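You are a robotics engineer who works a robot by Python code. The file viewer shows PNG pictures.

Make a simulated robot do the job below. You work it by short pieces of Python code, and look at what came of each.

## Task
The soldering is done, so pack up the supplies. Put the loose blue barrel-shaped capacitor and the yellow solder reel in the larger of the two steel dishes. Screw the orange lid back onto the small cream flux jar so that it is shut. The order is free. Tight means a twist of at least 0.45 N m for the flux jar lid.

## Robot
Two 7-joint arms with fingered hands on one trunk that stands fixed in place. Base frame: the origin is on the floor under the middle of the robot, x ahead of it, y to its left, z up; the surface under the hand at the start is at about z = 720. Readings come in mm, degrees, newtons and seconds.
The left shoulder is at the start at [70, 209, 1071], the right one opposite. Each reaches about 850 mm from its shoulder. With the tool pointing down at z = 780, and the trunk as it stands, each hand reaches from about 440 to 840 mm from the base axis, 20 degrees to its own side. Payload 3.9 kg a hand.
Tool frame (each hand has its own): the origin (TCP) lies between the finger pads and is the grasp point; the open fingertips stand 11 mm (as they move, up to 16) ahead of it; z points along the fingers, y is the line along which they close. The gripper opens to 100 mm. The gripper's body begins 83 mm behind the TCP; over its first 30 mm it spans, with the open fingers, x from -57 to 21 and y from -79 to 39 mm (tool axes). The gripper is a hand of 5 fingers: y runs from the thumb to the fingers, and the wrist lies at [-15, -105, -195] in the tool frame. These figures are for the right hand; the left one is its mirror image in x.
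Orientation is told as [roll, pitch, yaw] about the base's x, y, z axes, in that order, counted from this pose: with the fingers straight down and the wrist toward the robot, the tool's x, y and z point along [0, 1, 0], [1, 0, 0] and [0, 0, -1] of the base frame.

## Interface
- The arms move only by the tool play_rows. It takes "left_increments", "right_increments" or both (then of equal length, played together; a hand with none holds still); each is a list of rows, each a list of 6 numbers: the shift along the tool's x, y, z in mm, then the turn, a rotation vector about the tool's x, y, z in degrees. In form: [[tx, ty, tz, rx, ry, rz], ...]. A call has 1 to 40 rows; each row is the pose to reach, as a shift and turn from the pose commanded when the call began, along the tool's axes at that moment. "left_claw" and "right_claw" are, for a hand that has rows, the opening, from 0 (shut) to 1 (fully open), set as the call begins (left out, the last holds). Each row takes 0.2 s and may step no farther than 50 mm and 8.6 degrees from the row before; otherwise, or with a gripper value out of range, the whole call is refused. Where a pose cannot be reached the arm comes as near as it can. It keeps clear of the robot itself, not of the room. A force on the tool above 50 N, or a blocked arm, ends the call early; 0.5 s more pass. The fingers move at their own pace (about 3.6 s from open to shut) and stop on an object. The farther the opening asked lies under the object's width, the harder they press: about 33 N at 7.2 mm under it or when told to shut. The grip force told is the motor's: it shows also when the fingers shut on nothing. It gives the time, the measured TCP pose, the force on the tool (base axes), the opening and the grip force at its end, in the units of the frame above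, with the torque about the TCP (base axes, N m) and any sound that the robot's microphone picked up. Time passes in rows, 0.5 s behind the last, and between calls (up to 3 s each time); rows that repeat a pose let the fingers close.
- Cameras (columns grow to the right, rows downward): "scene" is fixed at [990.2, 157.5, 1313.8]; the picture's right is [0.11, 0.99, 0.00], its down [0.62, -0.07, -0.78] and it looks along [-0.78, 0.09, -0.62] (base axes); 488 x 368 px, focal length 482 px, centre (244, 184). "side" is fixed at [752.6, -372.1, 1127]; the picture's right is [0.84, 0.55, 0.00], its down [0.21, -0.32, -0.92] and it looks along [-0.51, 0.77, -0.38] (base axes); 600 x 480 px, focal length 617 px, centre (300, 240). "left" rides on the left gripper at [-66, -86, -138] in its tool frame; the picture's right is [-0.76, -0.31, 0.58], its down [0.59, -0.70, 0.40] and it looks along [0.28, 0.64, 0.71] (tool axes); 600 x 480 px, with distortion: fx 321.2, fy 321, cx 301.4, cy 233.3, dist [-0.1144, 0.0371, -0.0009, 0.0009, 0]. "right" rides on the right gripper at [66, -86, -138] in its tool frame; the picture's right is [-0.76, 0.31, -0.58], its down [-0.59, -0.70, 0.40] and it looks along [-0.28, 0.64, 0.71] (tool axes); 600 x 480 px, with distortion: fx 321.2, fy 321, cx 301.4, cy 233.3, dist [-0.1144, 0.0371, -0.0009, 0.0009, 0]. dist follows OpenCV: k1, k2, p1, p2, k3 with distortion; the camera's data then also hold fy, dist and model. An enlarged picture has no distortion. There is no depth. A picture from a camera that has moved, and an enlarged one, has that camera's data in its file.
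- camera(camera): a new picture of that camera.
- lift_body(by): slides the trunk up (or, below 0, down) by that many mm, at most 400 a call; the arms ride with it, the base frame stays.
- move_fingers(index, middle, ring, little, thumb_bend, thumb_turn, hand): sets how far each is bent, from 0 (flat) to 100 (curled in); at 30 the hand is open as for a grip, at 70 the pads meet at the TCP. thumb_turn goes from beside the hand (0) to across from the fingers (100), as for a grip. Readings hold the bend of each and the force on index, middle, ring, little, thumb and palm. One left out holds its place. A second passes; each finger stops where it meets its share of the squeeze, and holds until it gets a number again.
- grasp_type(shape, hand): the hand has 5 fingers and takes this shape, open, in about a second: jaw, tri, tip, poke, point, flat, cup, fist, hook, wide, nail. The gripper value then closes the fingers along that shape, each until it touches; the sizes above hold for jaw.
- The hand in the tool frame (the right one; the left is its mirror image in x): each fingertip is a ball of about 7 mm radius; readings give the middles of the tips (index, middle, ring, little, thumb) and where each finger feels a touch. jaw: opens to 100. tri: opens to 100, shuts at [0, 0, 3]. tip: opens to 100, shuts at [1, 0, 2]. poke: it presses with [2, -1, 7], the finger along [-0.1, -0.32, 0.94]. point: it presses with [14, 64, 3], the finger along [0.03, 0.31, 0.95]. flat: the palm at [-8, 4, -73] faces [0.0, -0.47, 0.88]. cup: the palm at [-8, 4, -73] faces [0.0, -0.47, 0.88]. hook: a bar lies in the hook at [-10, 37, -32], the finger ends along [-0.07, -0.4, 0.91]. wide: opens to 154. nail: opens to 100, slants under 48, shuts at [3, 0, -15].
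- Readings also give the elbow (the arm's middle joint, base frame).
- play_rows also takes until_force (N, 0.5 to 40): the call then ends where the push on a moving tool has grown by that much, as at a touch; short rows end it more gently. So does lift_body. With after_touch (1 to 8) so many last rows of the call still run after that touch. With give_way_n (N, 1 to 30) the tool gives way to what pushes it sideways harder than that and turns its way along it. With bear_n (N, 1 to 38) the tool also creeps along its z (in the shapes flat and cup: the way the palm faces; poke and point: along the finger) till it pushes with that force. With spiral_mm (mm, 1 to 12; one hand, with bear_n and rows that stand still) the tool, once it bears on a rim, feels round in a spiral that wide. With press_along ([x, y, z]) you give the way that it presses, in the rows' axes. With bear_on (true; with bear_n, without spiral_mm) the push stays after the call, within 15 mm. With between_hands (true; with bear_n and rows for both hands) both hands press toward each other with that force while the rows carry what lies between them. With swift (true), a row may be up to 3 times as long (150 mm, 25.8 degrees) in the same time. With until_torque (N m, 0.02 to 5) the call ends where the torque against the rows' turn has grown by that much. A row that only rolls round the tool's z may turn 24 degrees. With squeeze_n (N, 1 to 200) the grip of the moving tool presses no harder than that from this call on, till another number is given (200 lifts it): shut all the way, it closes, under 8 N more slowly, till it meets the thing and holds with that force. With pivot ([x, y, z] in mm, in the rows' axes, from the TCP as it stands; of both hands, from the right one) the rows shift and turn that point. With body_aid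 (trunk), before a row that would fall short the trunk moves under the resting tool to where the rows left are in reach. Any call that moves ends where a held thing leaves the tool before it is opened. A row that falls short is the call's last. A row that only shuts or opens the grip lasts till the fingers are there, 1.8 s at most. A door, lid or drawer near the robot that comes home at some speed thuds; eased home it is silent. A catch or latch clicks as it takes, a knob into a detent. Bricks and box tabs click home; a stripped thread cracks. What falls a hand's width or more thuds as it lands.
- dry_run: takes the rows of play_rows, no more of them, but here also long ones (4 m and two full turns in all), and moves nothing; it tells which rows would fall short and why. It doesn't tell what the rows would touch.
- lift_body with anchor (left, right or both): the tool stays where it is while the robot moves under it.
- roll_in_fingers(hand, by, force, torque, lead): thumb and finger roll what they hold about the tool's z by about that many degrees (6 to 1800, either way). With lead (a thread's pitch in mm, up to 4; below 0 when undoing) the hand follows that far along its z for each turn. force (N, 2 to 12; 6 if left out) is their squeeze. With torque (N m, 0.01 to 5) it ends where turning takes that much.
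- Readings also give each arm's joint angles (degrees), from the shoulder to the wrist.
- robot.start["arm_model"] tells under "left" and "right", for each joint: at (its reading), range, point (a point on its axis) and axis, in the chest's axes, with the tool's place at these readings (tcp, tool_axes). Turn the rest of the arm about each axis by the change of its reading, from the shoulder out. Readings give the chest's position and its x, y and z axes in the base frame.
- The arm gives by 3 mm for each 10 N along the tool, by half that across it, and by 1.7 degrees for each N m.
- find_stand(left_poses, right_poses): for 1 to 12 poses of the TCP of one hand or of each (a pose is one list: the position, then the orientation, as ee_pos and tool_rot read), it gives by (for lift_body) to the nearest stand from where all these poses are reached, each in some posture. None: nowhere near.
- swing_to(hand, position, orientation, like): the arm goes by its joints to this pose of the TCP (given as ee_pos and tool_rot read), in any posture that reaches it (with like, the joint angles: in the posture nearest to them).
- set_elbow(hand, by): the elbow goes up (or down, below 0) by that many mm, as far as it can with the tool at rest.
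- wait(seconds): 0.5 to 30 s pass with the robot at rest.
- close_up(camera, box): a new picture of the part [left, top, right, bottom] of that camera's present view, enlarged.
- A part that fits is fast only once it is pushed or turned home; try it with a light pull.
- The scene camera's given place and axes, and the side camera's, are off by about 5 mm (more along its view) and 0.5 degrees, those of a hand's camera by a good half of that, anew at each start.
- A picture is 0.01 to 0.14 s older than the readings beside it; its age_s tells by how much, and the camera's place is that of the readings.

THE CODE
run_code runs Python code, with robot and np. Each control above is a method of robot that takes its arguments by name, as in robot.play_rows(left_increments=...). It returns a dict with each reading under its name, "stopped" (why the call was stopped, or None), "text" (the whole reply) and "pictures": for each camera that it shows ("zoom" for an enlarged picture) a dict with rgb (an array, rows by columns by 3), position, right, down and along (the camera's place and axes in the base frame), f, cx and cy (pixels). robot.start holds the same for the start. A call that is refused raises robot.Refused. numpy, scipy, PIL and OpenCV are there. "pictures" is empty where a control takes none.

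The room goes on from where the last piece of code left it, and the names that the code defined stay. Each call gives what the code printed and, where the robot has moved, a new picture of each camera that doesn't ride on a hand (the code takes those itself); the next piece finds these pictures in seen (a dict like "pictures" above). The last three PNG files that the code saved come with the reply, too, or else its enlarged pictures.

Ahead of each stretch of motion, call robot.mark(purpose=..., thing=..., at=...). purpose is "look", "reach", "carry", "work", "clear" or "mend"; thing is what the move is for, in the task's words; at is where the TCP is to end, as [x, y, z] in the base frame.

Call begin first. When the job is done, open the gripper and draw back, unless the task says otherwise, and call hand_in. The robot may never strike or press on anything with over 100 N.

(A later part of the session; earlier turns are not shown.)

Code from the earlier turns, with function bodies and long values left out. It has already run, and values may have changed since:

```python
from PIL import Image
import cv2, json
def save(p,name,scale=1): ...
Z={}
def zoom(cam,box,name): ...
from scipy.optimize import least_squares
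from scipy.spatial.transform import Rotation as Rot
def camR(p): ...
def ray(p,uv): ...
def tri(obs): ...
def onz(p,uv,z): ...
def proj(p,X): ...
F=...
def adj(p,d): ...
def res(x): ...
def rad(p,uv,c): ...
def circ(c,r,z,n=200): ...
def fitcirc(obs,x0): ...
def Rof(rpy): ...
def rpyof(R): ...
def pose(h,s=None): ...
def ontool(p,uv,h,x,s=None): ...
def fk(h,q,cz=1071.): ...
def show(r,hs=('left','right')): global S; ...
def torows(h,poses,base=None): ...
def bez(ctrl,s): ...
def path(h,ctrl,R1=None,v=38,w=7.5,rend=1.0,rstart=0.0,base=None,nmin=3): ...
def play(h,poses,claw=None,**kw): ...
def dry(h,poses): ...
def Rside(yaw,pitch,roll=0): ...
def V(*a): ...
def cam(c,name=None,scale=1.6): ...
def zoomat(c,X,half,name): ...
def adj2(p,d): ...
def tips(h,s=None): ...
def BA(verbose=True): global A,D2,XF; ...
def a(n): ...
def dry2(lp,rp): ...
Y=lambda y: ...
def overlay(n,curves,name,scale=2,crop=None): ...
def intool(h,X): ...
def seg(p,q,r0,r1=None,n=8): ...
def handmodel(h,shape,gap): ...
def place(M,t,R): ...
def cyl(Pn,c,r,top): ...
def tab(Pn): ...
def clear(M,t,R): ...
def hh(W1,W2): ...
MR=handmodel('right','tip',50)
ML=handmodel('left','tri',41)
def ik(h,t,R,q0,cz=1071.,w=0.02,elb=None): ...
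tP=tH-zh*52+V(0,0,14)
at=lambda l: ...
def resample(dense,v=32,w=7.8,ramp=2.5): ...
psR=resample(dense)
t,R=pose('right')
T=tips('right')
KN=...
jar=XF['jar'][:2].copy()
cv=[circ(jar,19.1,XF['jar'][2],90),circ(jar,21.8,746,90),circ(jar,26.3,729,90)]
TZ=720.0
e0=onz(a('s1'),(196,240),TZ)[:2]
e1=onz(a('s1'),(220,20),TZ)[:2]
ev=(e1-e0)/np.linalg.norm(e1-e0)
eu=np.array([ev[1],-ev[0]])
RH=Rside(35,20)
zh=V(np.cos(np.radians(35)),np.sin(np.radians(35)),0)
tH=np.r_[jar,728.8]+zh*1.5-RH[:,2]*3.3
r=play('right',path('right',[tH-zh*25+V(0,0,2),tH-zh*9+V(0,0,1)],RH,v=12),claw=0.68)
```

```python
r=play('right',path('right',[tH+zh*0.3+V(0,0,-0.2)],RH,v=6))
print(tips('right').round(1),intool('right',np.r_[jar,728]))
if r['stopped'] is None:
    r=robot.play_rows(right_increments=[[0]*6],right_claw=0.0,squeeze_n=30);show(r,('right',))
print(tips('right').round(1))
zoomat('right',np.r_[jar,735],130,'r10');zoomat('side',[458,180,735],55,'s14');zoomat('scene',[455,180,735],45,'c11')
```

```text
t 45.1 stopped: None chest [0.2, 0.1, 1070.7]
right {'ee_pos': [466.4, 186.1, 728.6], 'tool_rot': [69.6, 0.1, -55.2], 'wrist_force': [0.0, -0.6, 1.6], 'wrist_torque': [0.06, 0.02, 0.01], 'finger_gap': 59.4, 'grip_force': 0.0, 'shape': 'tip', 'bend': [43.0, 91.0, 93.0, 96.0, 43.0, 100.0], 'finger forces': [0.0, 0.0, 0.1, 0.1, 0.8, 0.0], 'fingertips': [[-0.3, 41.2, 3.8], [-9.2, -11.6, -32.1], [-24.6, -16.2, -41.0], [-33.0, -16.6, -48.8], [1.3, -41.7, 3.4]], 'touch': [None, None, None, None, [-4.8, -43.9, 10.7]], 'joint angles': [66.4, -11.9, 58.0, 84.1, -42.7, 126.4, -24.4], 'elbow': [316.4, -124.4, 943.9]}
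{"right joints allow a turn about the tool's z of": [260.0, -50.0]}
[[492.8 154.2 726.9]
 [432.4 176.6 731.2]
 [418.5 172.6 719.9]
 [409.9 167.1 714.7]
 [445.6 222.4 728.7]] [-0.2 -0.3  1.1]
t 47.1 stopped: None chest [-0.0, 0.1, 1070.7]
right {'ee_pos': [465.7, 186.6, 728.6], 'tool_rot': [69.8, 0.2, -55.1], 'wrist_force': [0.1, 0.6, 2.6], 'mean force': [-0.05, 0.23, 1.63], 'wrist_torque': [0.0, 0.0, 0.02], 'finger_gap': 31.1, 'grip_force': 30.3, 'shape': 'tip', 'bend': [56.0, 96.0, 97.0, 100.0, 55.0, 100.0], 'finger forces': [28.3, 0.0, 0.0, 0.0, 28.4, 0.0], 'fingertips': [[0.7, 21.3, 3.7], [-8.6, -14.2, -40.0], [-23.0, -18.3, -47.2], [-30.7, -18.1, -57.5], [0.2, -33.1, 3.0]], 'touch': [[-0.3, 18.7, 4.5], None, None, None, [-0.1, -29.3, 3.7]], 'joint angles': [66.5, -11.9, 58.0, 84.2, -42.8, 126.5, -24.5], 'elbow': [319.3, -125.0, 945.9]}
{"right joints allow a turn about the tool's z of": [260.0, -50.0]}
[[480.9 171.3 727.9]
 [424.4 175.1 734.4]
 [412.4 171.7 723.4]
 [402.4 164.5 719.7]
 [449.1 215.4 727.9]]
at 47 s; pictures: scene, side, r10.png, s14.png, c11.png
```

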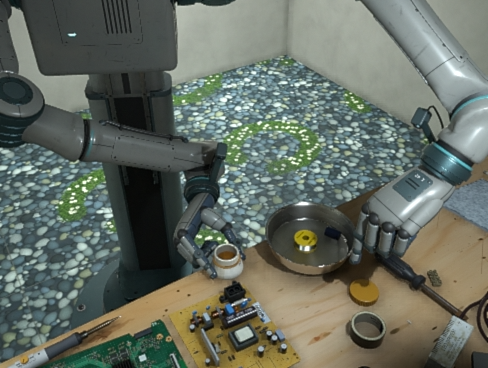

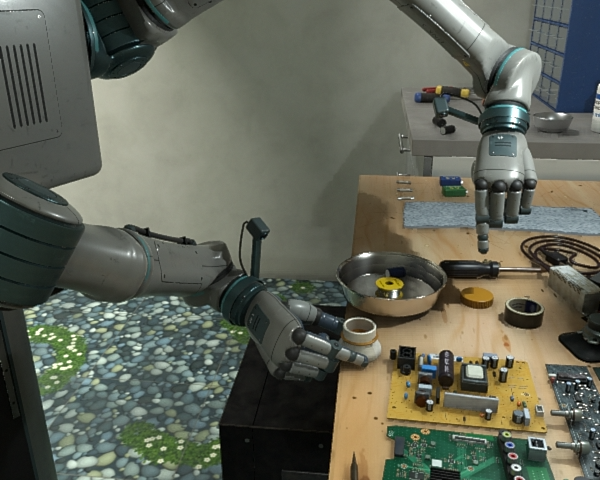

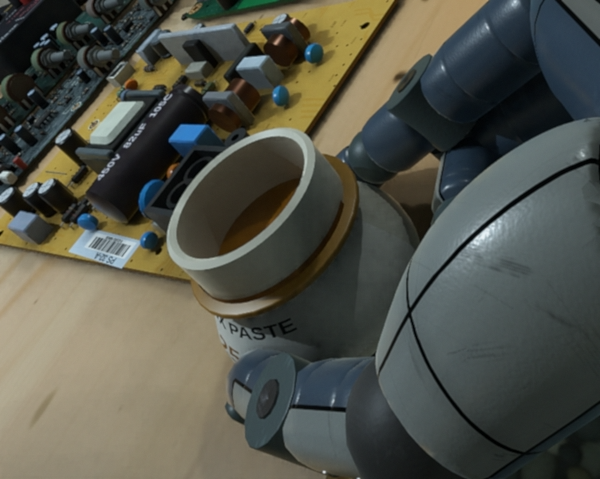

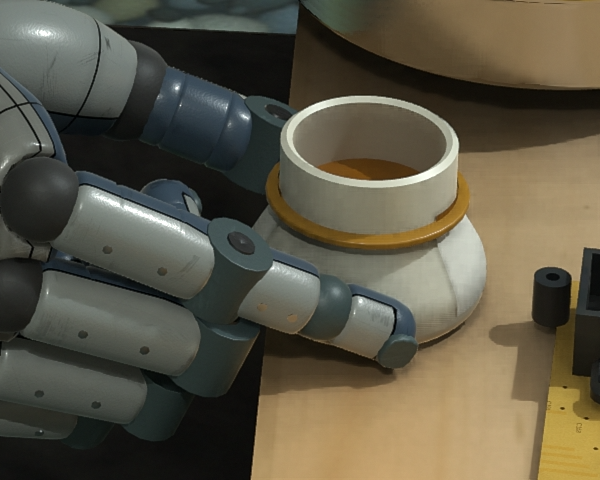

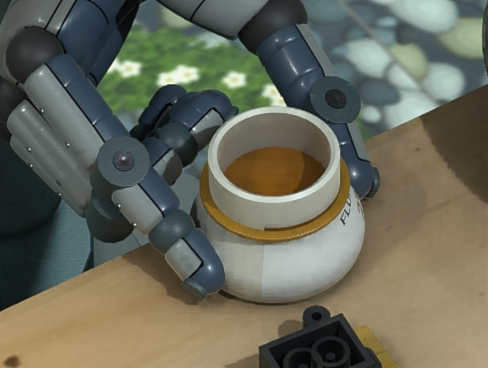

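```python
from scipy.ndimage import map_coordinates, gaussian_filter
def circ3(x,r,ang):
    n=np.array([x[3],x[4],1.]);n/=np.linalg.norm(n);e1=np.cross([0,1,0],n);e1/=np.linalg.norm(e1);e2=np.cross(n,e1)
    return np.array(x[:3])+r*(np.outer(np.cos(ang),e1)+np.outer(np.sin(ang),e2))
def fit3(obs,x0,r0,free_r=True,tilt=True):
    def f(x):
        n=np.array([x[3],x[4],1.]);out=[]
        for p,uv in obs:
            o,d=ray(p,uv);X=o+d*((x[:3]-o)@n)/(d@n);out.append(np.linalg.norm(X-x[:3])-x[5])
        return np.r_[out,(0 if free_r else 50)*(x[5]-r0),(0 if tilt else 1e3)*x[3:5]]
    s=least_squares(f,np.r_[x0,r0],loss='soft_l1',f_scale=0.15);return s.x,s.fun[:-3]
def edges(n,x,r,sign=0,w=7,ang=None):
    p=a(n);g=gaussian_filter(np.asarray(Z[n]['rgb']).astype(float),(1,1,0))
    ang=np.linspace(0,2*np.pi,60,endpoint=False) if ang is None else ang
    U=proj(p,circ3(x,r,ang));U2=proj(p,circ3(x,r,ang+0.01));c=proj(p,np.array(x[:3]))[0];out=[]
    for u,u2 in zip(U,U2):
        t=u2-u;nn=np.array([t[1],-t[0]]);nn/=np.linalg.norm(nn)
        if nn@(u-c)<0:nn=-nn
        s=np.arange(-w,w+.01,.25);pts=u+np.outer(s,nn)
        v=np.array([map_coordinates(g[...,k],[pts[:,1]-.5,pts[:,0]-.5],order=1) for k in range(3)]);dv=np.gradient(v,axis=1)
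        sc=np.linalg.norm(dv,axis=0) if sign==0 else sign*dv.sum(0)
        i=sc.argmax()
        if 1<i<len(s)-2 and sc[i]>0.8:out.append((p,pts[i]))
    return out
def jarfit(ns,c0):
    x=np.r_[c0,0,0];r=16.5
    for w in (9,5,4):
        obs=sum([edges(n,x,r,1,w) for n in ns],[]);xx,f=fit3(obs,x,r);x,r=xx[:5],xx[5]
    print('rim',x[:3].round(2),'tilt deg',np.degrees(x[3:5]).round(2),'r',round(r,2),len(obs),np.median(abs(f)).round(2));return x
jarfit(['r9','s13','c10'],XF['jar'])
c0,e=tri([(a('r10'),(241,198)),(a('s14'),(369,141)),(a('c11'),(274,155))]);print(c0,e)
JX=jarfit(['r10','s14','c11'],c0)
an=np.linspace(0,6.28,90)
overlay('r10',[circ3(JX,19.1,an),circ3(JX,16.5,an)],'o1.png',1.6)
overlay('l5',[circ(XF['lid'],21,732,90),circ(XF['lid'],22,720,90)],'o2.png',1.6)
```

```text
rim [467.09 187.56 757.29] tilt deg [0.21 0.06] r 16.52 180 0.15
[464.29843094 191.98184248 756.94838603] [0.7, 0.3, 0.8]
rim [464.74 191.59 757.64] tilt deg [ 0.2  -0.03] r 16.49 179 0.28
at 47 s; pictures: o1.png, o2.png
```

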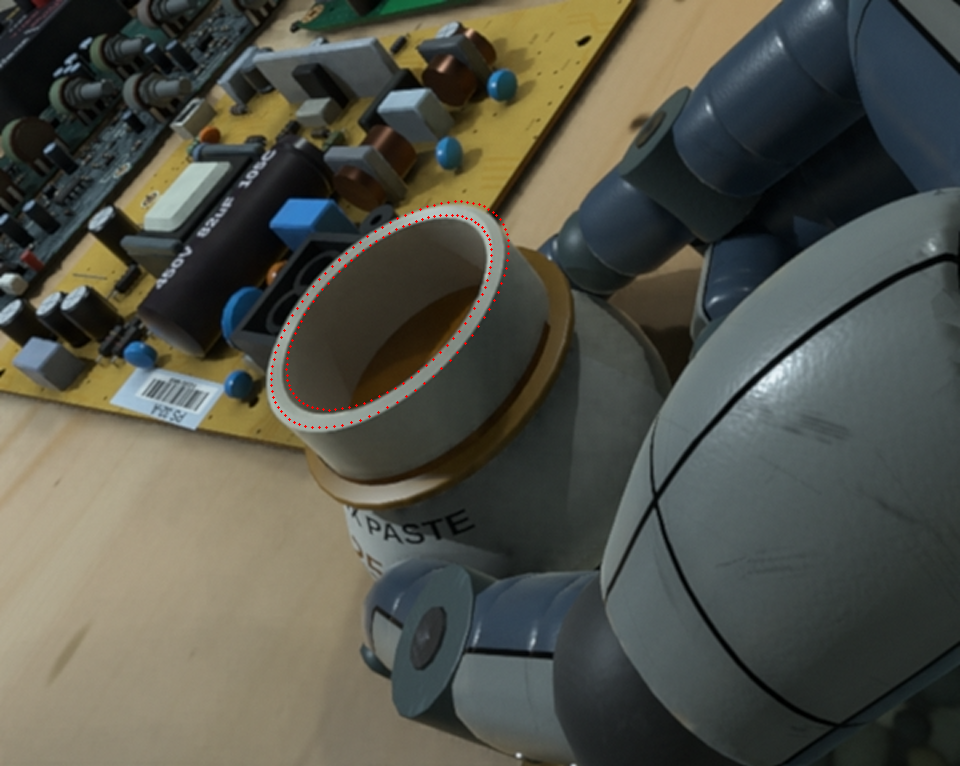

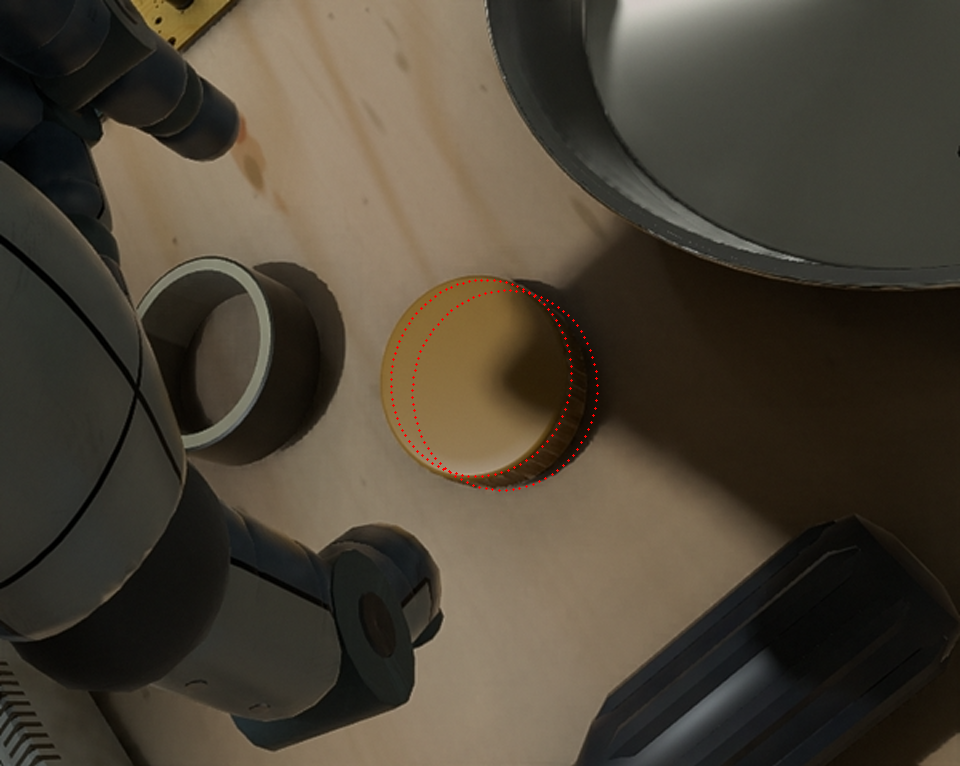

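```python
lidc=V(540.3,394.3,732)
print(clear(handmodel('left','tri',60),lidc,Y(-70)))
robot.mark(purpose='reach',thing='orange lid',at=[540,394,732])
show(robot.grasp_type(shape='tri',hand='left'),('left',))
r=play('left',path('left',[V(540.3,394.3,790),V(540.3,394.3,739)],Y(-70),v=16),claw=0.58)
print(tips('left').round(1),intool('left',lidc))
zoomat('left',lidc,120,'l7');zoomat('side',lidc+V(0,0,10),50,'s15')
```

```text
{'table': (1.2, 'index'), 'dish': (23.9, 'index'), 'jar': (152.9, 'index'), 'sock': (135.8, 'index'), 'tape': (11.8, 'ring'), 'driver': (16.1, 'thumb')}
t 48.0 stopped: None chest [-0.1, 0.2, 1070.7]
left {'ee_pos': [535.5, 403.7, 816.4], 'tool_rot': [0.1, 0.2, -70.0], 'wrist_force': [-0.5, -0.5, -0.9], 'wrist_torque': [0.0, 0.0, -0.02], 'finger_gap': 98.9, 'grip_force': 0.0, 'shape': 'tri', 'bend': [30.0, 32.0, 94.0, 96.0, 29.0, 98.0], 'finger forces': [0.0, 0.0, 0.0, 0.0, 0.0, 0.1], 'fingertips': [[-9.2, 56.1, -0.4], [9.0, 53.5, 5.0], [22.6, -15.5, -41.2], [33.7, -15.8, -48.9], [-0.5, -56.3, 3.0]], 'joint angles': [123.3, 18.4, -31.1, 72.8, -149.9, 87.0, 22.6], 'elbow': [308.8, 315.4, 1197.0]}
t 50.0 stopped: None chest [-0.0, 0.2, 1070.5]
left {'ee_pos': [540.4, 395.9, 738.4], 'tool_rot': [0.0, 0.2, -70.0], 'wrist_force': [0.0, 0.1, 0.6], 'wrist_torque': [0.03, -0.01, 0.03], 'finger_gap': 60.9, 'grip_force': 0.1, 'shape': 'tri', 'bend': [46.0, 47.0, 94.0, 96.0, 46.0, 100.0], 'finger forces': [0.0, 0.0, 0.0, 0.0, 0.0, 0.0], 'fingertips': [[-7.8, 37.1, 3.6], [8.7, 36.0, 3.8], [23.2, -18.1, -41.4], [33.7, -15.8, -48.9], [-0.5, -37.2, 2.5]], 'joint angles': [111.0, 18.0, -29.2, 68.1, -140.7, 83.5, 19.3], 'elbow': [330.1, 310.4, 1144.6]}
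{"left joints allow a turn about the tool's z of": [90.0, -230.0]}
[[545.8 358.4 734.7]
 [560.9 365.1 734.5]
 [556.1 420.7 779.9]
 [566.7 422.1 787.4]
 [527.2 430.7 736. ]] [-0.6  1.5  6.4]
at 50 s; pictures: scene, side, l7.png, s15.png
```

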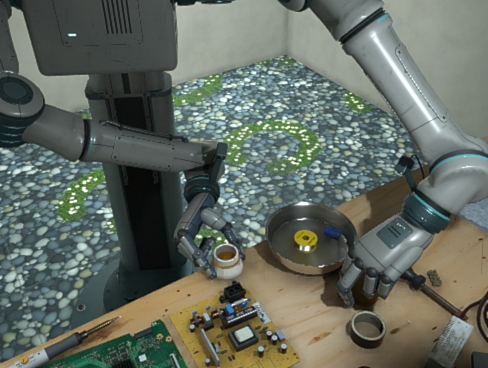

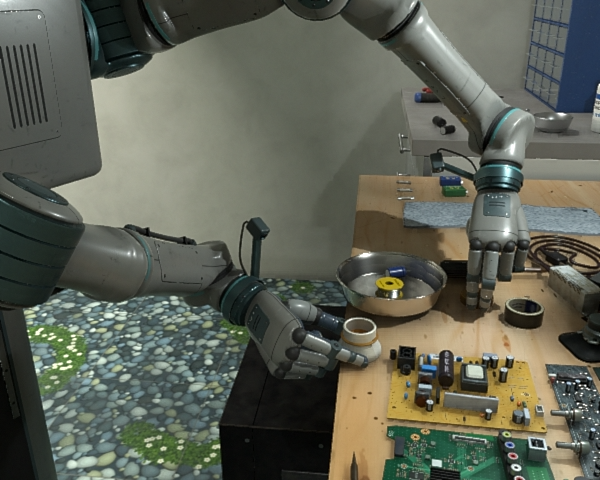

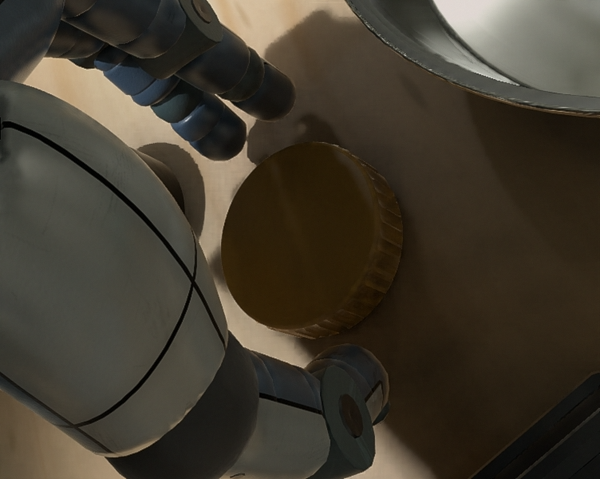

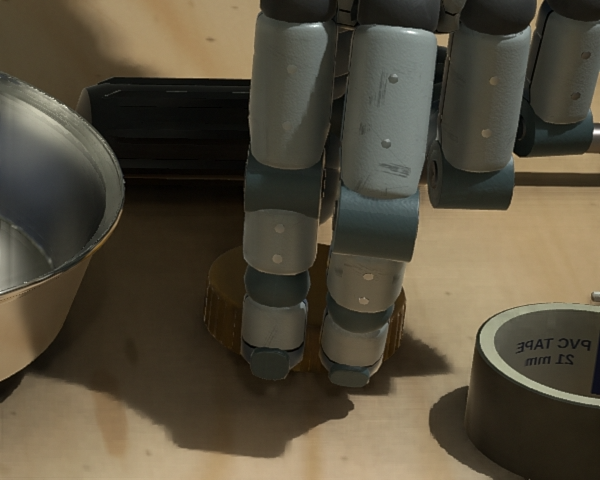

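```python
print(intool('left',onz(a('l7'),(300,235),732)))
r=robot.play_rows(left_increments=[[-.3,.3,2.5,0,0,0],[-.6,.7,4.8,0,0,0],[-.7,.8,6.2,0,0,0],[-.7,.8,7.0,0,0,0]],until_force=3);show(r,('left',))
r=robot.play_rows(left_increments=[[0]*6],left_claw=0.0,squeeze_n=16);show(r,('left',))
print(tips('left').round(1))
zoomat('left',lidc,120,'l8');zoomat('side',lidc+V(0,0,10),50,'s16');zoomat('scene',lidc+V(0,0,10),41,'c12')
```

```text
[-1.  -0.   6.4]
t 51.1 stopped: None chest [-0.1, 0.1, 1070.5]
left {'ee_pos': [540.2, 393.6, 731.4], 'tool_rot': [0.1, 0.2, -70.0], 'wrist_force': [-0.1, 0.6, 0.8], 'wrist_torque': [0.01, 0.03, -0.01], 'finger_gap': 60.9, 'grip_force': 0.0, 'shape': 'tri', 'bend': [46.0, 47.0, 94.0, 96.0, 46.0, 100.0], 'finger forces': [0.0, 0.1, 0.0, 0.0, 0.7, 0.0], 'fingertips': [[-7.8, 37.1, 3.6], [8.7, 36.0, 3.8], [23.2, -18.1, -41.4], [33.7, -15.8, -48.9], [-0.5, -37.2, 2.5]], 'touch': [None, None, None, None, [-4.3, -40.5, 12.2]], 'joint angles': [110.1, 18.1, -28.8, 67.7, -140.0, 83.0, 19.3], 'elbow': [334.6, 313.9, 1136.7]}
{"left joints allow a turn about the tool's z of": [90.0, -230.0]}
t 53.2 stopped: None chest [-0.3, 0.1, 1070.5]
left {'ee_pos': [539.7, 394.1, 731.9], 'tool_rot': [0.3, 0.1, -70.1], 'wrist_force': [0.1, 0.4, 3.0], 'mean force': [0.09, 0.07, 1.67], 'wrist_torque': [-0.01, -0.07, 0.03], 'finger_gap': 33.5, 'grip_force': 16.1, 'shape': 'tri', 'bend': [52.0, 59.0, 97.0, 100.0, 52.0, 99.0], 'finger forces': [0.0, 15.3, 0.1, 0.0, 12.4, 0.1], 'fingertips': [[-8.0, 28.7, 5.4], [8.9, 19.6, 3.8], [23.5, -18.8, -46.1], [33.0, -16.5, -56.3], [-1.6, -29.7, 3.5]], 'touch': [None, [9.0, 16.8, 5.1], None, None, [-1.8, -25.0, 3.1]], 'joint angles': [110.2, 18.1, -28.9, 67.8, -140.0, 83.0, 19.1], 'elbow': [334.6, 313.9, 1136.7]}
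{"left joints allow a turn about the tool's z of": [90.0, -230.0]}
[[542.  364.4 726.4]
 [554.8 378.7 728.1]
 [555.2 419.6 778.2]
 [564.9 420.7 788.4]
 [528.1 421.5 728.4]]
at 53 s; pictures: scene, side, l8.png, s16.png, c12.png
```

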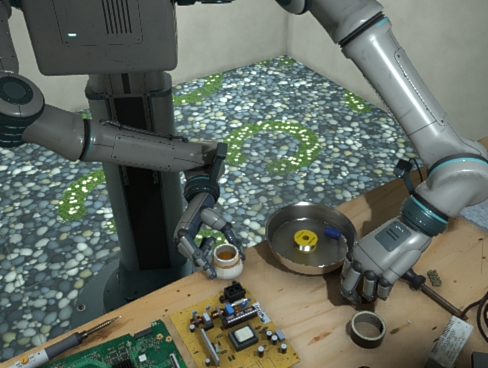

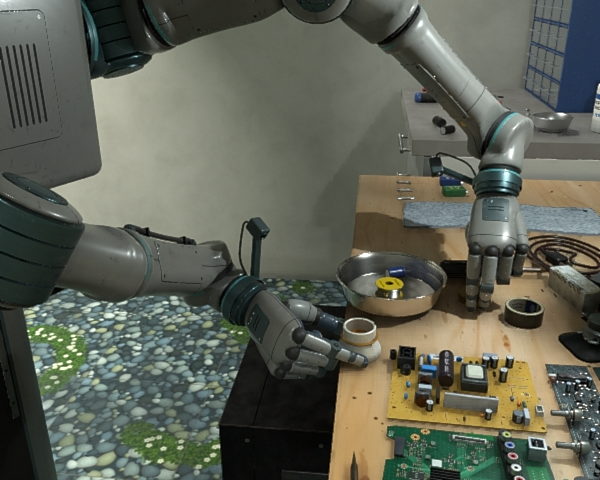

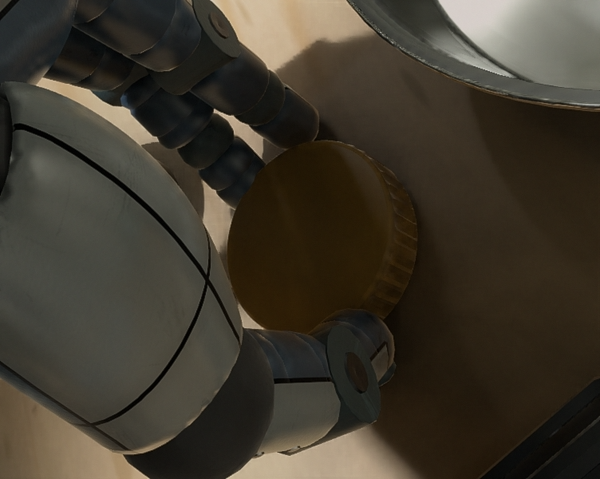

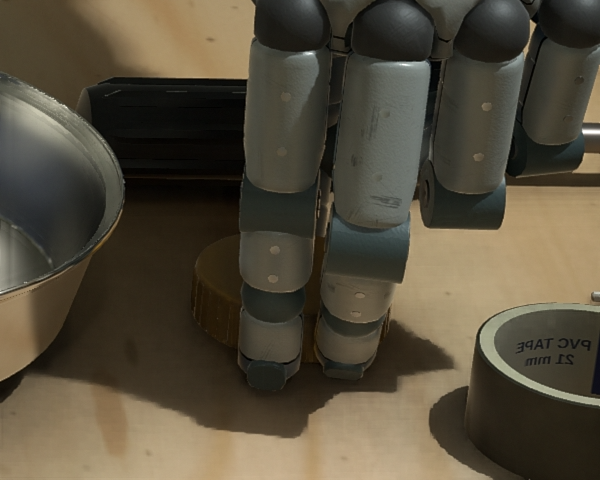

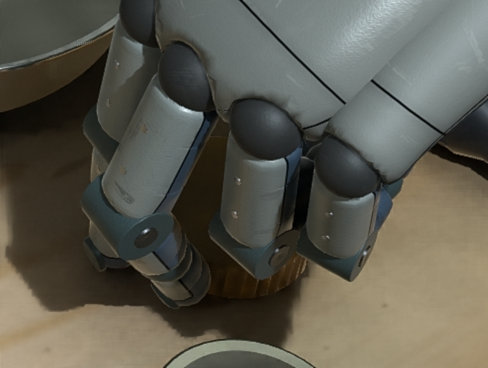

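```python
r=robot.move_fingers(index=66,middle=66,thumb_bend=62,hand='left');show(r,('left',))
print(tips('left').round(1))
zoomat('left',lidc,120,'l8');zoomat('side',lidc+V(0,0,10),50,'s16');zoomat('right',lidc+V(0,0,10),60,'r11')
```

```text
t 54.5 stopped: None chest [-1.5, -0.1, 1070.4]
left {'ee_pos': [540.4, 393.6, 735.6], 'tool_rot': [0.1, 0.2, -70.0], 'wrist_force': [-1.3, -0.1, 6.6], 'mean force': [-1.45, 0.6, 5.68], 'wrist_torque': [0.23, 0.08, 0.03], 'finger_gap': 38.8, 'grip_force': 9.9, 'shape': 'fingers', 'bend': [54.0, 57.0, 99.0, 100.0, 62.0, 100.0], 'finger forces': [3.3, 3.4, 0.1, 0.1, 12.3, 0.0], 'fingertips': [[-5.9, 23.5, 4.4], [12.5, 22.3, 6.3], [23.1, -19.0, -49.3], [31.2, -17.5, -59.0], [0.4, -28.8, 6.6]], 'touch': [[-5.2, 19.0, 5.3], [10.3, 16.8, 4.7], None, None, [-2.0, -28.0, 8.9]], 'joint angles': [110.4, 17.9, -29.1, 67.8, -140.2, 83.2, 19.5], 'elbow': [332.5, 310.9, 1137.7]}
[[542.9 369.5 731.1]
 [559.8 376.9 729.2]
 [555.6 419.2 785. ]
 [563.7 420.5 794.7]
 [530.9 420.8 729.1]]
at 54 s; pictures: scene, side, l8.png, s16.png, r11.png
```

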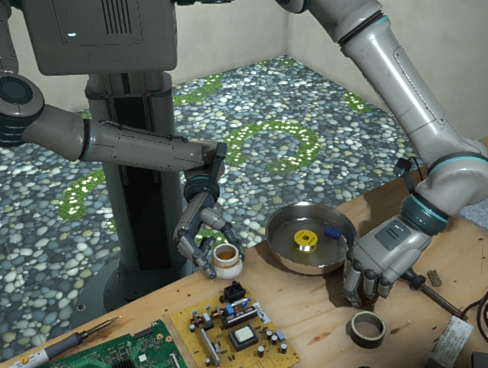

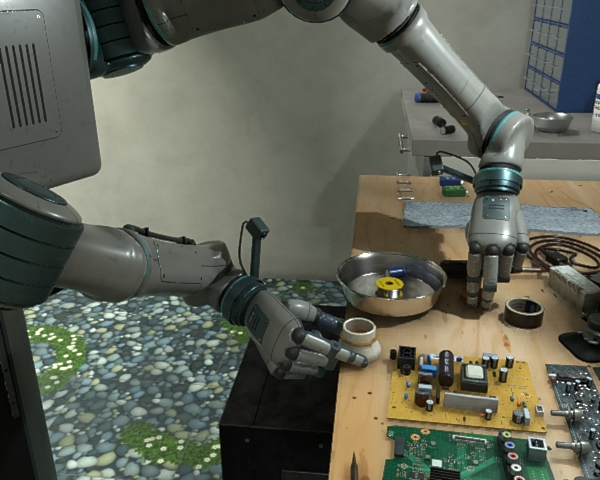

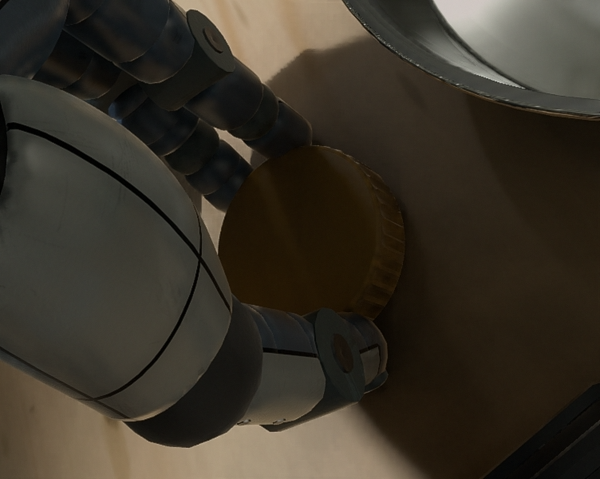

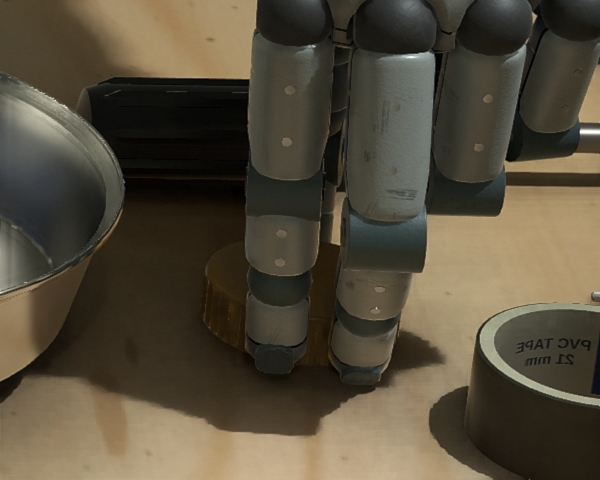

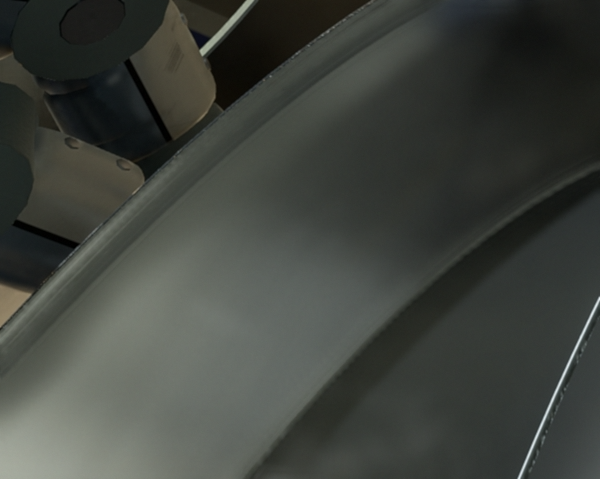

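```python
robot.mark(purpose='carry',thing='orange lid',at=[465,192,765])
r=play('left',path('left',[V(541,392,762)],Y(-70),v=9))
zoomat('left',V(541,392,755),120,'l9');zoomat('side',V(541,392,760),50,'s17');zoomat('scene',V(541,392,755),41,'c13')
```

```text
t 56.0 stopped: None chest [-0.9, -0.0, 1069.5]
left {'ee_pos': [541.3, 392.9, 759.5], 'tool_rot': [-0.1, -0.1, -70.0], 'wrist_force': [-0.1, -0.9, -0.2], 'wrist_torque': [-0.02, 0.03, -0.04], 'finger_gap': 38.8, 'grip_force': 6.8, 'shape': 'fingers', 'bend': [54.0, 56.0, 99.0, 100.0, 62.0, 100.0], 'finger forces': [3.3, 3.2, 0.0, 0.0, 7.0, 0.0], 'fingertips': [[-5.9, 23.5, 4.4], [12.7, 21.8, 6.9], [23.1, -19.0, -49.3], [31.2, -17.5, -59.0], [1.4, -29.5, 6.0]], 'touch': [[-3.6, 18.5, 5.2], [10.6, 16.9, 6.0], None, None, [0.1, -23.4, 5.7]], 'joint angles': [113.9, 16.8, -30.5, 69.9, -141.4, 85.0, 19.7], 'elbow': [328.8, 308.7, 1157.3]}
{"left joints allow a turn about the tool's z of": [140.0, -230.0]}
at 56 s; pictures: scene, side, l9.png, s17.png, c13.png
```

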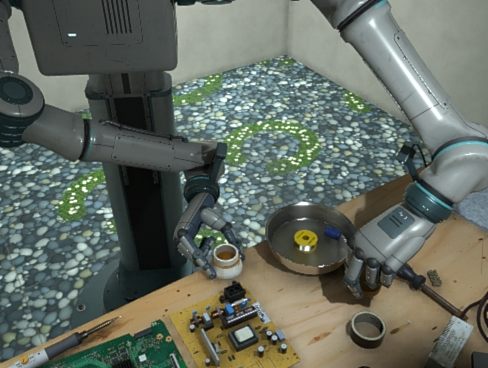

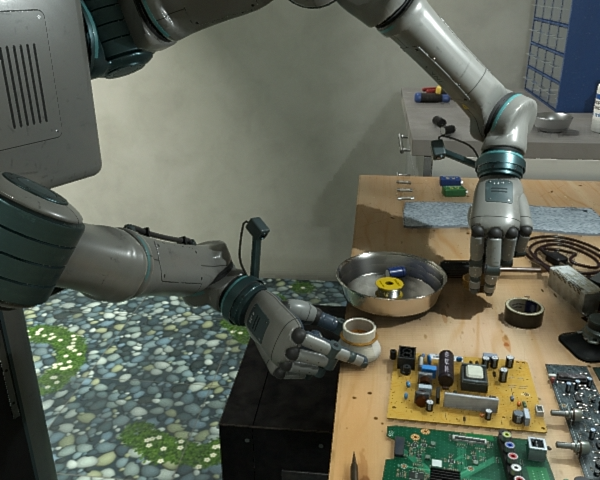

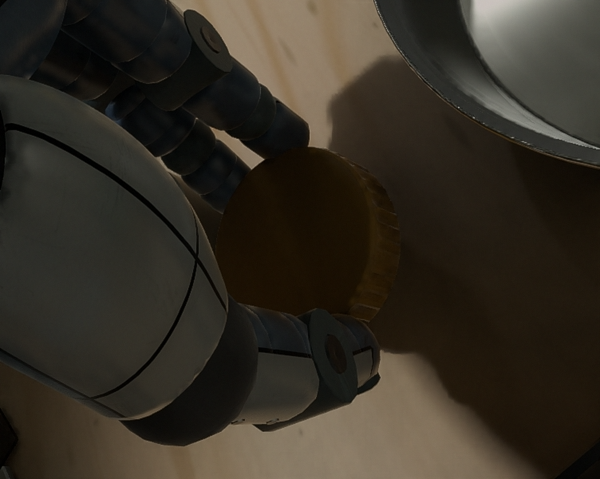

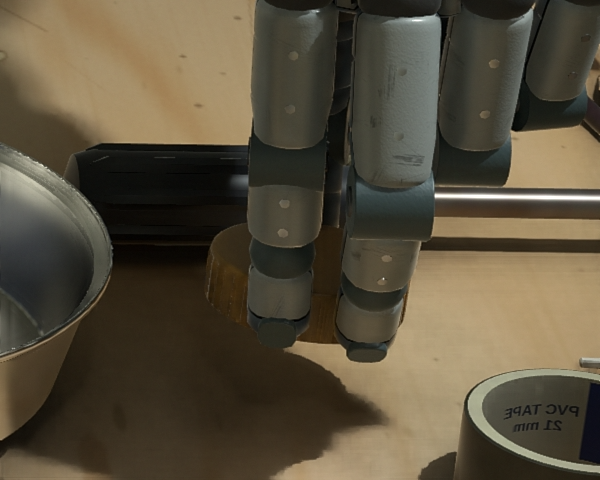

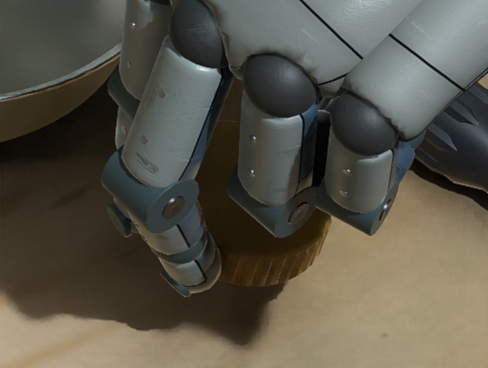

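```python
jc=JX[:2].copy()
MRh=handmodel('right','tip',40);tR,RR=pose('right');WR=place(MRh,tR-RR[:,1]*3,RR)
for y0 in [20,10,0]:
    ps=path('left',[V(555,370,820),V(520,220,825),np.r_[jc,785]],Y(y0),v=26,w=7)
    print(y0,len(ps),min(min(clear(ML,t,R).values()) for t,R in ps),min(hh(WR,place(ML,t,R)) for t,R in ps))
    dry('left',ps+[(np.r_[jc,761],Y(y)) for y in np.arange(y0,-211,-20)])
print([(y,hh(WR,place(ML,np.r_[jc,759],Y(y)))) for y in range(20,-211,-20)])
```

```text
20 20 (16.0, 'index') (32.7, 'thumb', 'thumb')
left hand would fall short: row 30, 31, 32 (row 30: the arm would meet the robot's body; short by 0.0 mm and 10.0 degrees; another posture of the arm reaches the last pose; with body_aid the robot looks for a place from which the rows are in reach)
left fingertips at the last pose, as now bent (base frame): [[444.0, 205.0, 755.0], [439.0, 187.0, 754.0], [474.0, 163.0, 810.0], [471.0, 156.0, 820.0], [491.0, 180.0, 755.0]]
10 18 (15.8, 'index') (31.1, 'thumb', 'thumb')
left hand would fall short: row 16 (row 16: the arm would meet the robot's body; short by 7.0 mm and 2.0 degrees; another posture of the arm reaches the last pose; with body_aid the robot looks for a place from which the rows are in reach)
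left fingertips at the last pose, as now bent (base frame): [[446.0, 209.0, 755.0], [439.0, 191.0, 754.0], [469.0, 162.0, 810.0], [464.0, 156.0, 820.0], [489.0, 176.0, 755.0]]
0 16 (15.6, 'index') (30.2, 'thumb', 'thumb')
left hand would fall short: row 25, 26, 27 (row 25: the arm would meet the robot's body; short by 0.0 mm and 10.0 degrees; another posture of the arm reaches the last pose; with body_aid the robot looks for a place from which the rows are in reach)
left fingertips at the last pose, as now bent (base frame): [[444.0, 205.0, 755.0], [439.0, 187.0, 754.0], [474.0, 163.0, 810.0], [471.0, 156.0, 820.0], [491.0, 180.0, 755.0]]
[(20, (10.9, 'middle', 'thumb')), (0, (11.5, 'thumb', 'thumb')), (-20, (8.4, 'thumb', 'thumb')), (-40, (8.7, 'thumb', 'thumb')), (-60, (5.1, 'index', 'index')), (-80, (3.1, 'index', 'index')), (-100, (3.9, 'index', 'middle')), (-120, (3.2, 'index', 'middle')), (-140, (8.0, 'index', 'middle')), (-160, (9.5, 'middle', 'middle')), (-180, (7.4, 'thumb', 'index')), (-200, (7.3, 'thumb', 'index'))]
at 56 s; pictures: scene, side
```

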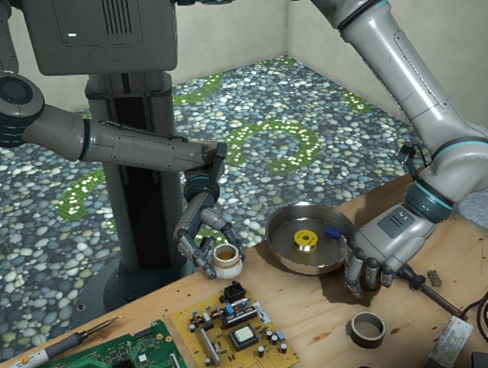

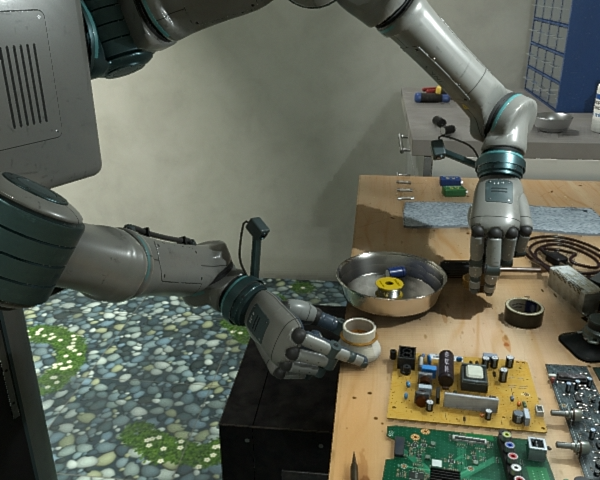

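```python
ps=path('left',[V(555,370,820),V(520,220,825),np.r_[jc+V(2,-2),781]],Y(0),v=26,w=7)
d=dry('left',ps)
assert 'every row is in reach' in d['text']
r=play('left',ps);show(r,('right',))
C=np.r_[jc,765]
zoomat('left',C,120,'l10');zoomat('side',C,50,'s18');zoomat('scene',C,41,'c14');zoomat('right',C,130,'r12')
def mosaic(ns,name='m.png',gam=0.7,curves=None,sc=1.0):
    ims=[]
    for n in ns:
        im=(255*(np.asarray(Z[n]['rgb'])/255.)**gam).astype(np.uint8);k=600*sc/im.shape[1]
        im=cv2.resize(im,None,fx=k,fy=k,interpolation=cv2.INTER_CUBIC)
        for c in (curves or []):
            for u,v in proj(a(n),c):
                if 0<=u*k<im.shape[1]-1 and 0<=v*k<im.shape[0]-1:im[int(v*k):int(v*k)+2,int(u*k):int(u*k)+2]=(255,0,0)
        o=np.zeros((int(480*sc),int(600*sc),3),np.uint8);h_=min(im.shape[0],o.shape[0]);o[:h_,:im.shape[1]]=im[:h_,:o.shape[1]];ims.append(o)
    while len(ims)%2:ims.append(ims[0]*0)
    Image.fromarray(np.vstack([np.hstack(ims[i:i+2]) for i in range(0,len(ims),2)])).save(name)
mosaic(['l10','s18','c14','r12'])
```

```text
every row is in reach
left fingertips at the last pose, as now bent (base frame): [[490.0, 183.0, 776.0], [488.0, 202.0, 773.0], [447.0, 213.0, 829.0], [448.0, 221.0, 839.0], [437.0, 190.0, 775.0]]
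t 60.3 stopped: None chest [-0.9, -0.1, 1069.5]
left {'ee_pos': [465.6, 188.4, 781.1], 'tool_rot': [-0.1, -0.1, -0.3], 'wrist_force': [-0.5, -0.1, -0.7], 'wrist_torque': [-0.02, -0.01, 0.02], 'finger_gap': 38.8, 'grip_force': 6.5, 'shape': 'fingers', 'bend': [54.0, 56.0, 99.0, 100.0, 62.0, 100.0], 'finger forces': [3.3, 3.2, 0.0, 0.1, 6.9, 0.1], 'fingertips': [[-5.9, 23.5, 4.4], [12.7, 21.8, 6.9], [23.1, -19.0, -49.3], [31.2, -17.5, -59.0], [1.4, -29.5, 6.0]], 'touch': [[-5.1, 18.6, 4.1], [11.1, 17.0, 6.7], None, None, [0.9, -23.9, 6.0]], 'joint angles': [146.6, -13.8, -3.1, 133.2, -25.8, 29.4, 21.1], 'elbow': [251.1, 143.9, 1288.5]}
{"left joints allow a turn about the tool's z of": [40.0, 0.0]}
t 60.3 stopped: None chest [-0.9, -0.1, 1069.5]
right {'ee_pos': [464.9, 185.8, 730.2], 'tool_rot': [69.9, 0.1, -55.1], 'wrist_force': [1.4, -0.7, 4.3], 'wrist_torque': [0.0, -0.06, 0.03], 'finger_gap': 31.1, 'grip_force': 30.5, 'shape': 'tip', 'bend': [55.0, 100.0, 100.0, 100.0, 55.0, 100.0], 'finger forces': [28.8, 0.0, 0.0, 0.0, 28.1, 0.1], 'fingertips': [[0.6, 24.3, 3.7], [-6.3, -14.6, -48.4], [-23.7, -20.4, -54.5], [-31.8, -16.9, -62.8], [0.8, -32.1, 3.1]], 'touch': [[-0.6, 19.9, 4.9], None, None, None, [-0.8, -28.0, 3.5]], 'joint angles': [66.6, -11.9, 57.9, 84.3, -42.8, 126.6, -24.5], 'elbow': [316.2, -122.2, 946.2]}
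{"left joints allow a turn about the tool's z of": [40.0, 0.0]}
at 60 s; pictures: scene, side, c14.png, r12.png, m.png
```

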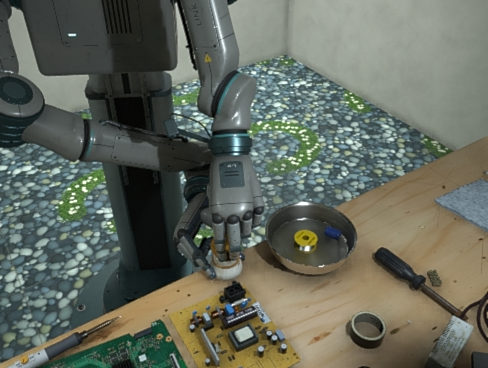

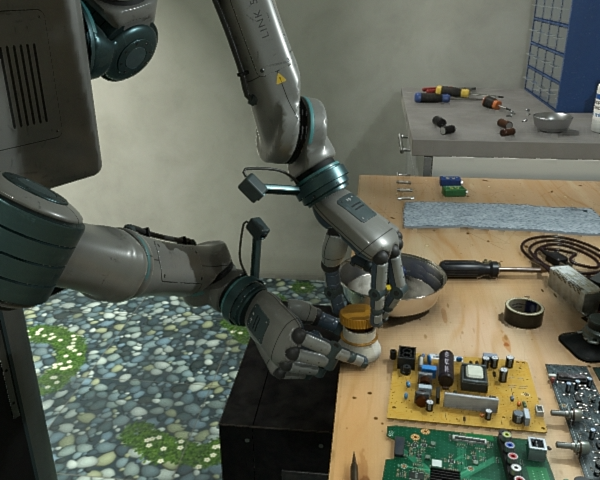

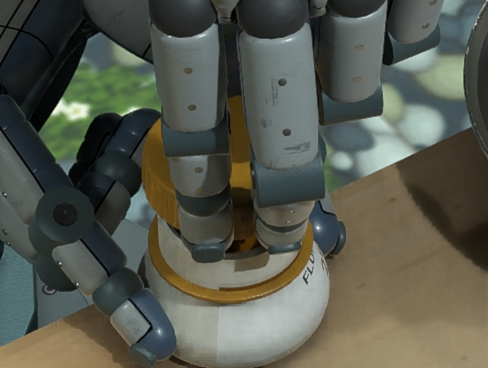

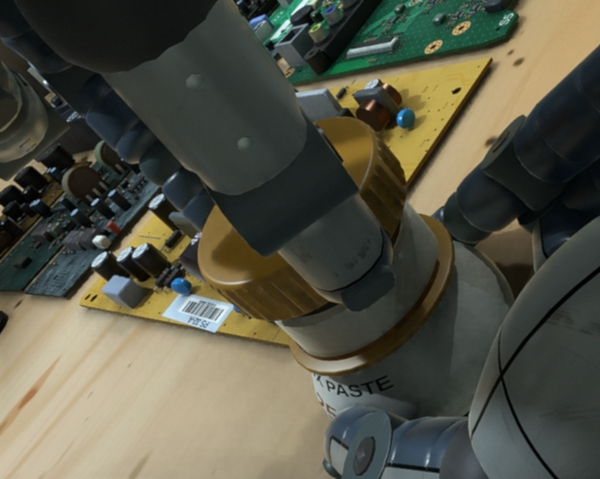

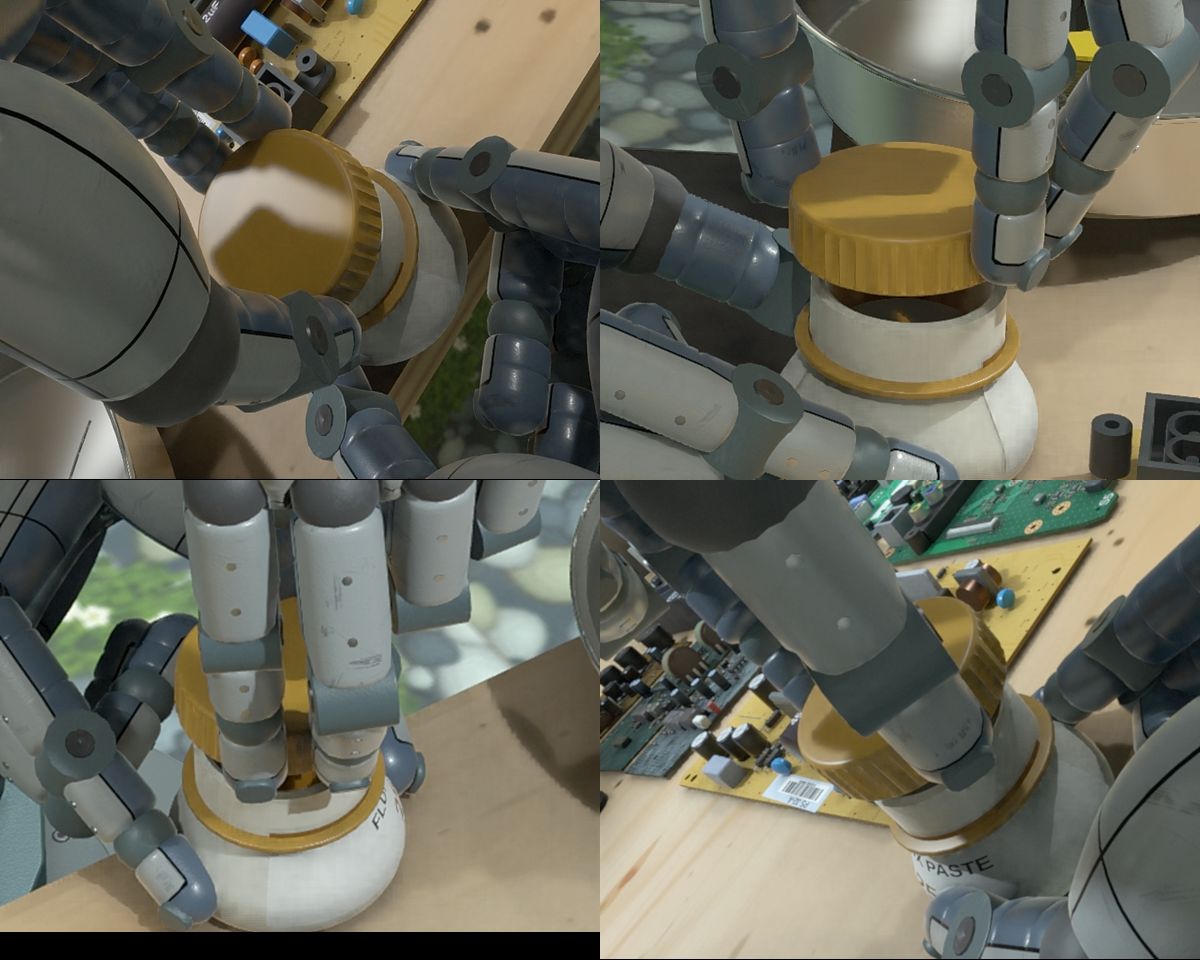

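```python
def snap(n,x,r,dz,picks,w=4,span=5,sign=0):
    nrm=np.array([x[3],x[4],1.]);nrm/=np.linalg.norm(nrm);xx=np.r_[np.array(x[:3])+dz*nrm,x[3:5]]
    an=np.radians(np.arange(360));U=proj(a(n),circ3(xx,r,an));angs=[]
    for uv in picks:
        i=np.linalg.norm(U-uv,axis=1).argmin();angs+=[an[i]+np.radians(k) for k in(-span,0,span)]
    return edges(n,xx,r,sign,w,np.array(angs))
def fitmulti(groups,x0,freer=True):
    # groups: list of (obs,r,dz)
    def f(x):
        n=np.array([x[3],x[4],1.]);n/=np.linalg.norm(n);out=[]
        for k,(obs,r,dz) in enumerate(groups):
            c=x[:3]+n*(dz+(x[6+2*k] if k else 0))
            for p,uv in obs:
                o,d=ray(p,uv);X=o+d*((c-o)@n)/(d@n);out.append(np.linalg.norm(X-c)-r-x[5+2*k])
        return np.r_[out,x[5:]*(0.3 if freer else 20)]
    s=least_squares(f,np.r_[x0,np.zeros(2*len(groups))],loss='soft_l1',f_scale=0.2);return s.x,s.fun
top={'l10':[(199,230),(208,188),(232,153),(262,134),(290,129),(203,258)],'s18':[(200,175),(240,150),(293,142),(340,145),(362,150)],'c14':[(143,150),(156,122)],'r12':[(199,250),(208,219),(340,118)]}
bot={'l10':[(381,225),(376,255),(360,290),(378,200)],'s18':[(200,262),(240,286),(300,296),(350,292)],'r12':[(280,320),(310,312),(406,205),(400,228),(250,315)],'c14':[(150,205),(170,224)]}
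def lidfit(top,bot,x0):
    G=[([(a(n),uv) for n in top for uv in top[n]],21.5,0),([(a(n),uv) for n in bot for uv in bot[n]],22,-11.7)]
    x,f=fitmulti(G,x0)
    for _ in range(2):
        G2=[(sum([snap(n,x,21.5+x[5],0,top[n]) for n in top],[]),21.5,0),(sum([snap(n,x,22+x[7],-11.7+x[8],bot[n]) for n in bot],[]),22,-11.7)]
        x,f=fitmulti(G2,x[:5])
    print('lid top',x[:3].round(2),'tilt',np.degrees(x[3:5]).round(2),x[5:].round(2),np.median(abs(f)).round(2),len(f));return x
LX=lidfit(top,bot,np.r_[463,190,778,0,0])
print('lid in tool',intool('left',LX[:3]))
# jar collar outline
colo={'s14':[(275,222),(310,243),(370,249),(430,242),(460,222)],'c11':[(203,195),(235,232),(280,241),(325,226),(348,192)],'r10':[(200,303),(240,318),(290,298),(335,252),(357,200)]}
coln={'s18':[(205,362),(250,391),(305,400),(365,391),(410,362)],'c14':[(152,258),(185,292),(230,302),(275,288),(306,258)],'r12':[(298,362),(335,375),(390,352),(432,305),(453,255)],'l10':[(400,185),(418,230),(412,280),(385,317)]}
def colfit(col,x0):
    x,f=fitmulti([([(a(n),uv) for n in col for uv in col[n]],22,0)],x0)
    for _ in range(2):x,f=fitmulti([(sum([snap(n,x,22+x[5],0,col[n]) for n in col],[]),22,0)],x[:5])
    print('collar',x[:3].round(2),'tilt',np.degrees(x[3:5]).round(2),x[5:].round(2),np.median(abs(f)).round(2));return x
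C0=colfit(colo,np.r_[jc,745,0,0]);C1=colfit(coln,np.r_[jc,745,0,0]);C2=colfit({k:v for k,v in coln.items() if k!='l10'},np.r_[jc,745,0,0])
def shift(x,dz):n=np.array([x[3],x[4],1.]);return np.r_[x[:3]+n*dz,x[3:5]]
mosaic(['l10','s18','c14','r12'],curves=[circ3(LX,21.5+LX[5],an),circ3(shift(LX,-11.7+LX[8]),22+LX[7],an),circ3(C1,22+C1[5],an),circ3(shift(C1,JX[2]-C0[2]),19,an)])
```

```text
lid top [463.39 190.29 777.15] tilt [-3.99  2.27] [ 0.28 -0.   -0.3  -0.45] 0.27 94
lid in tool [ 1.9 -2.2  3.9]
collar [465.4  191.69 745.65] tilt [-1.25 -0.16] [0.52 0.  ] 0.16
collar [466.23 190.39 745.17] tilt [-3.32 -2.46] [0.23 0.  ] 0.35
collar [467.27 190.47 745.54] tilt [-7.4  -5.31] [0.48 0.  ] 0.26
at 60 s; pictures: m.png
```

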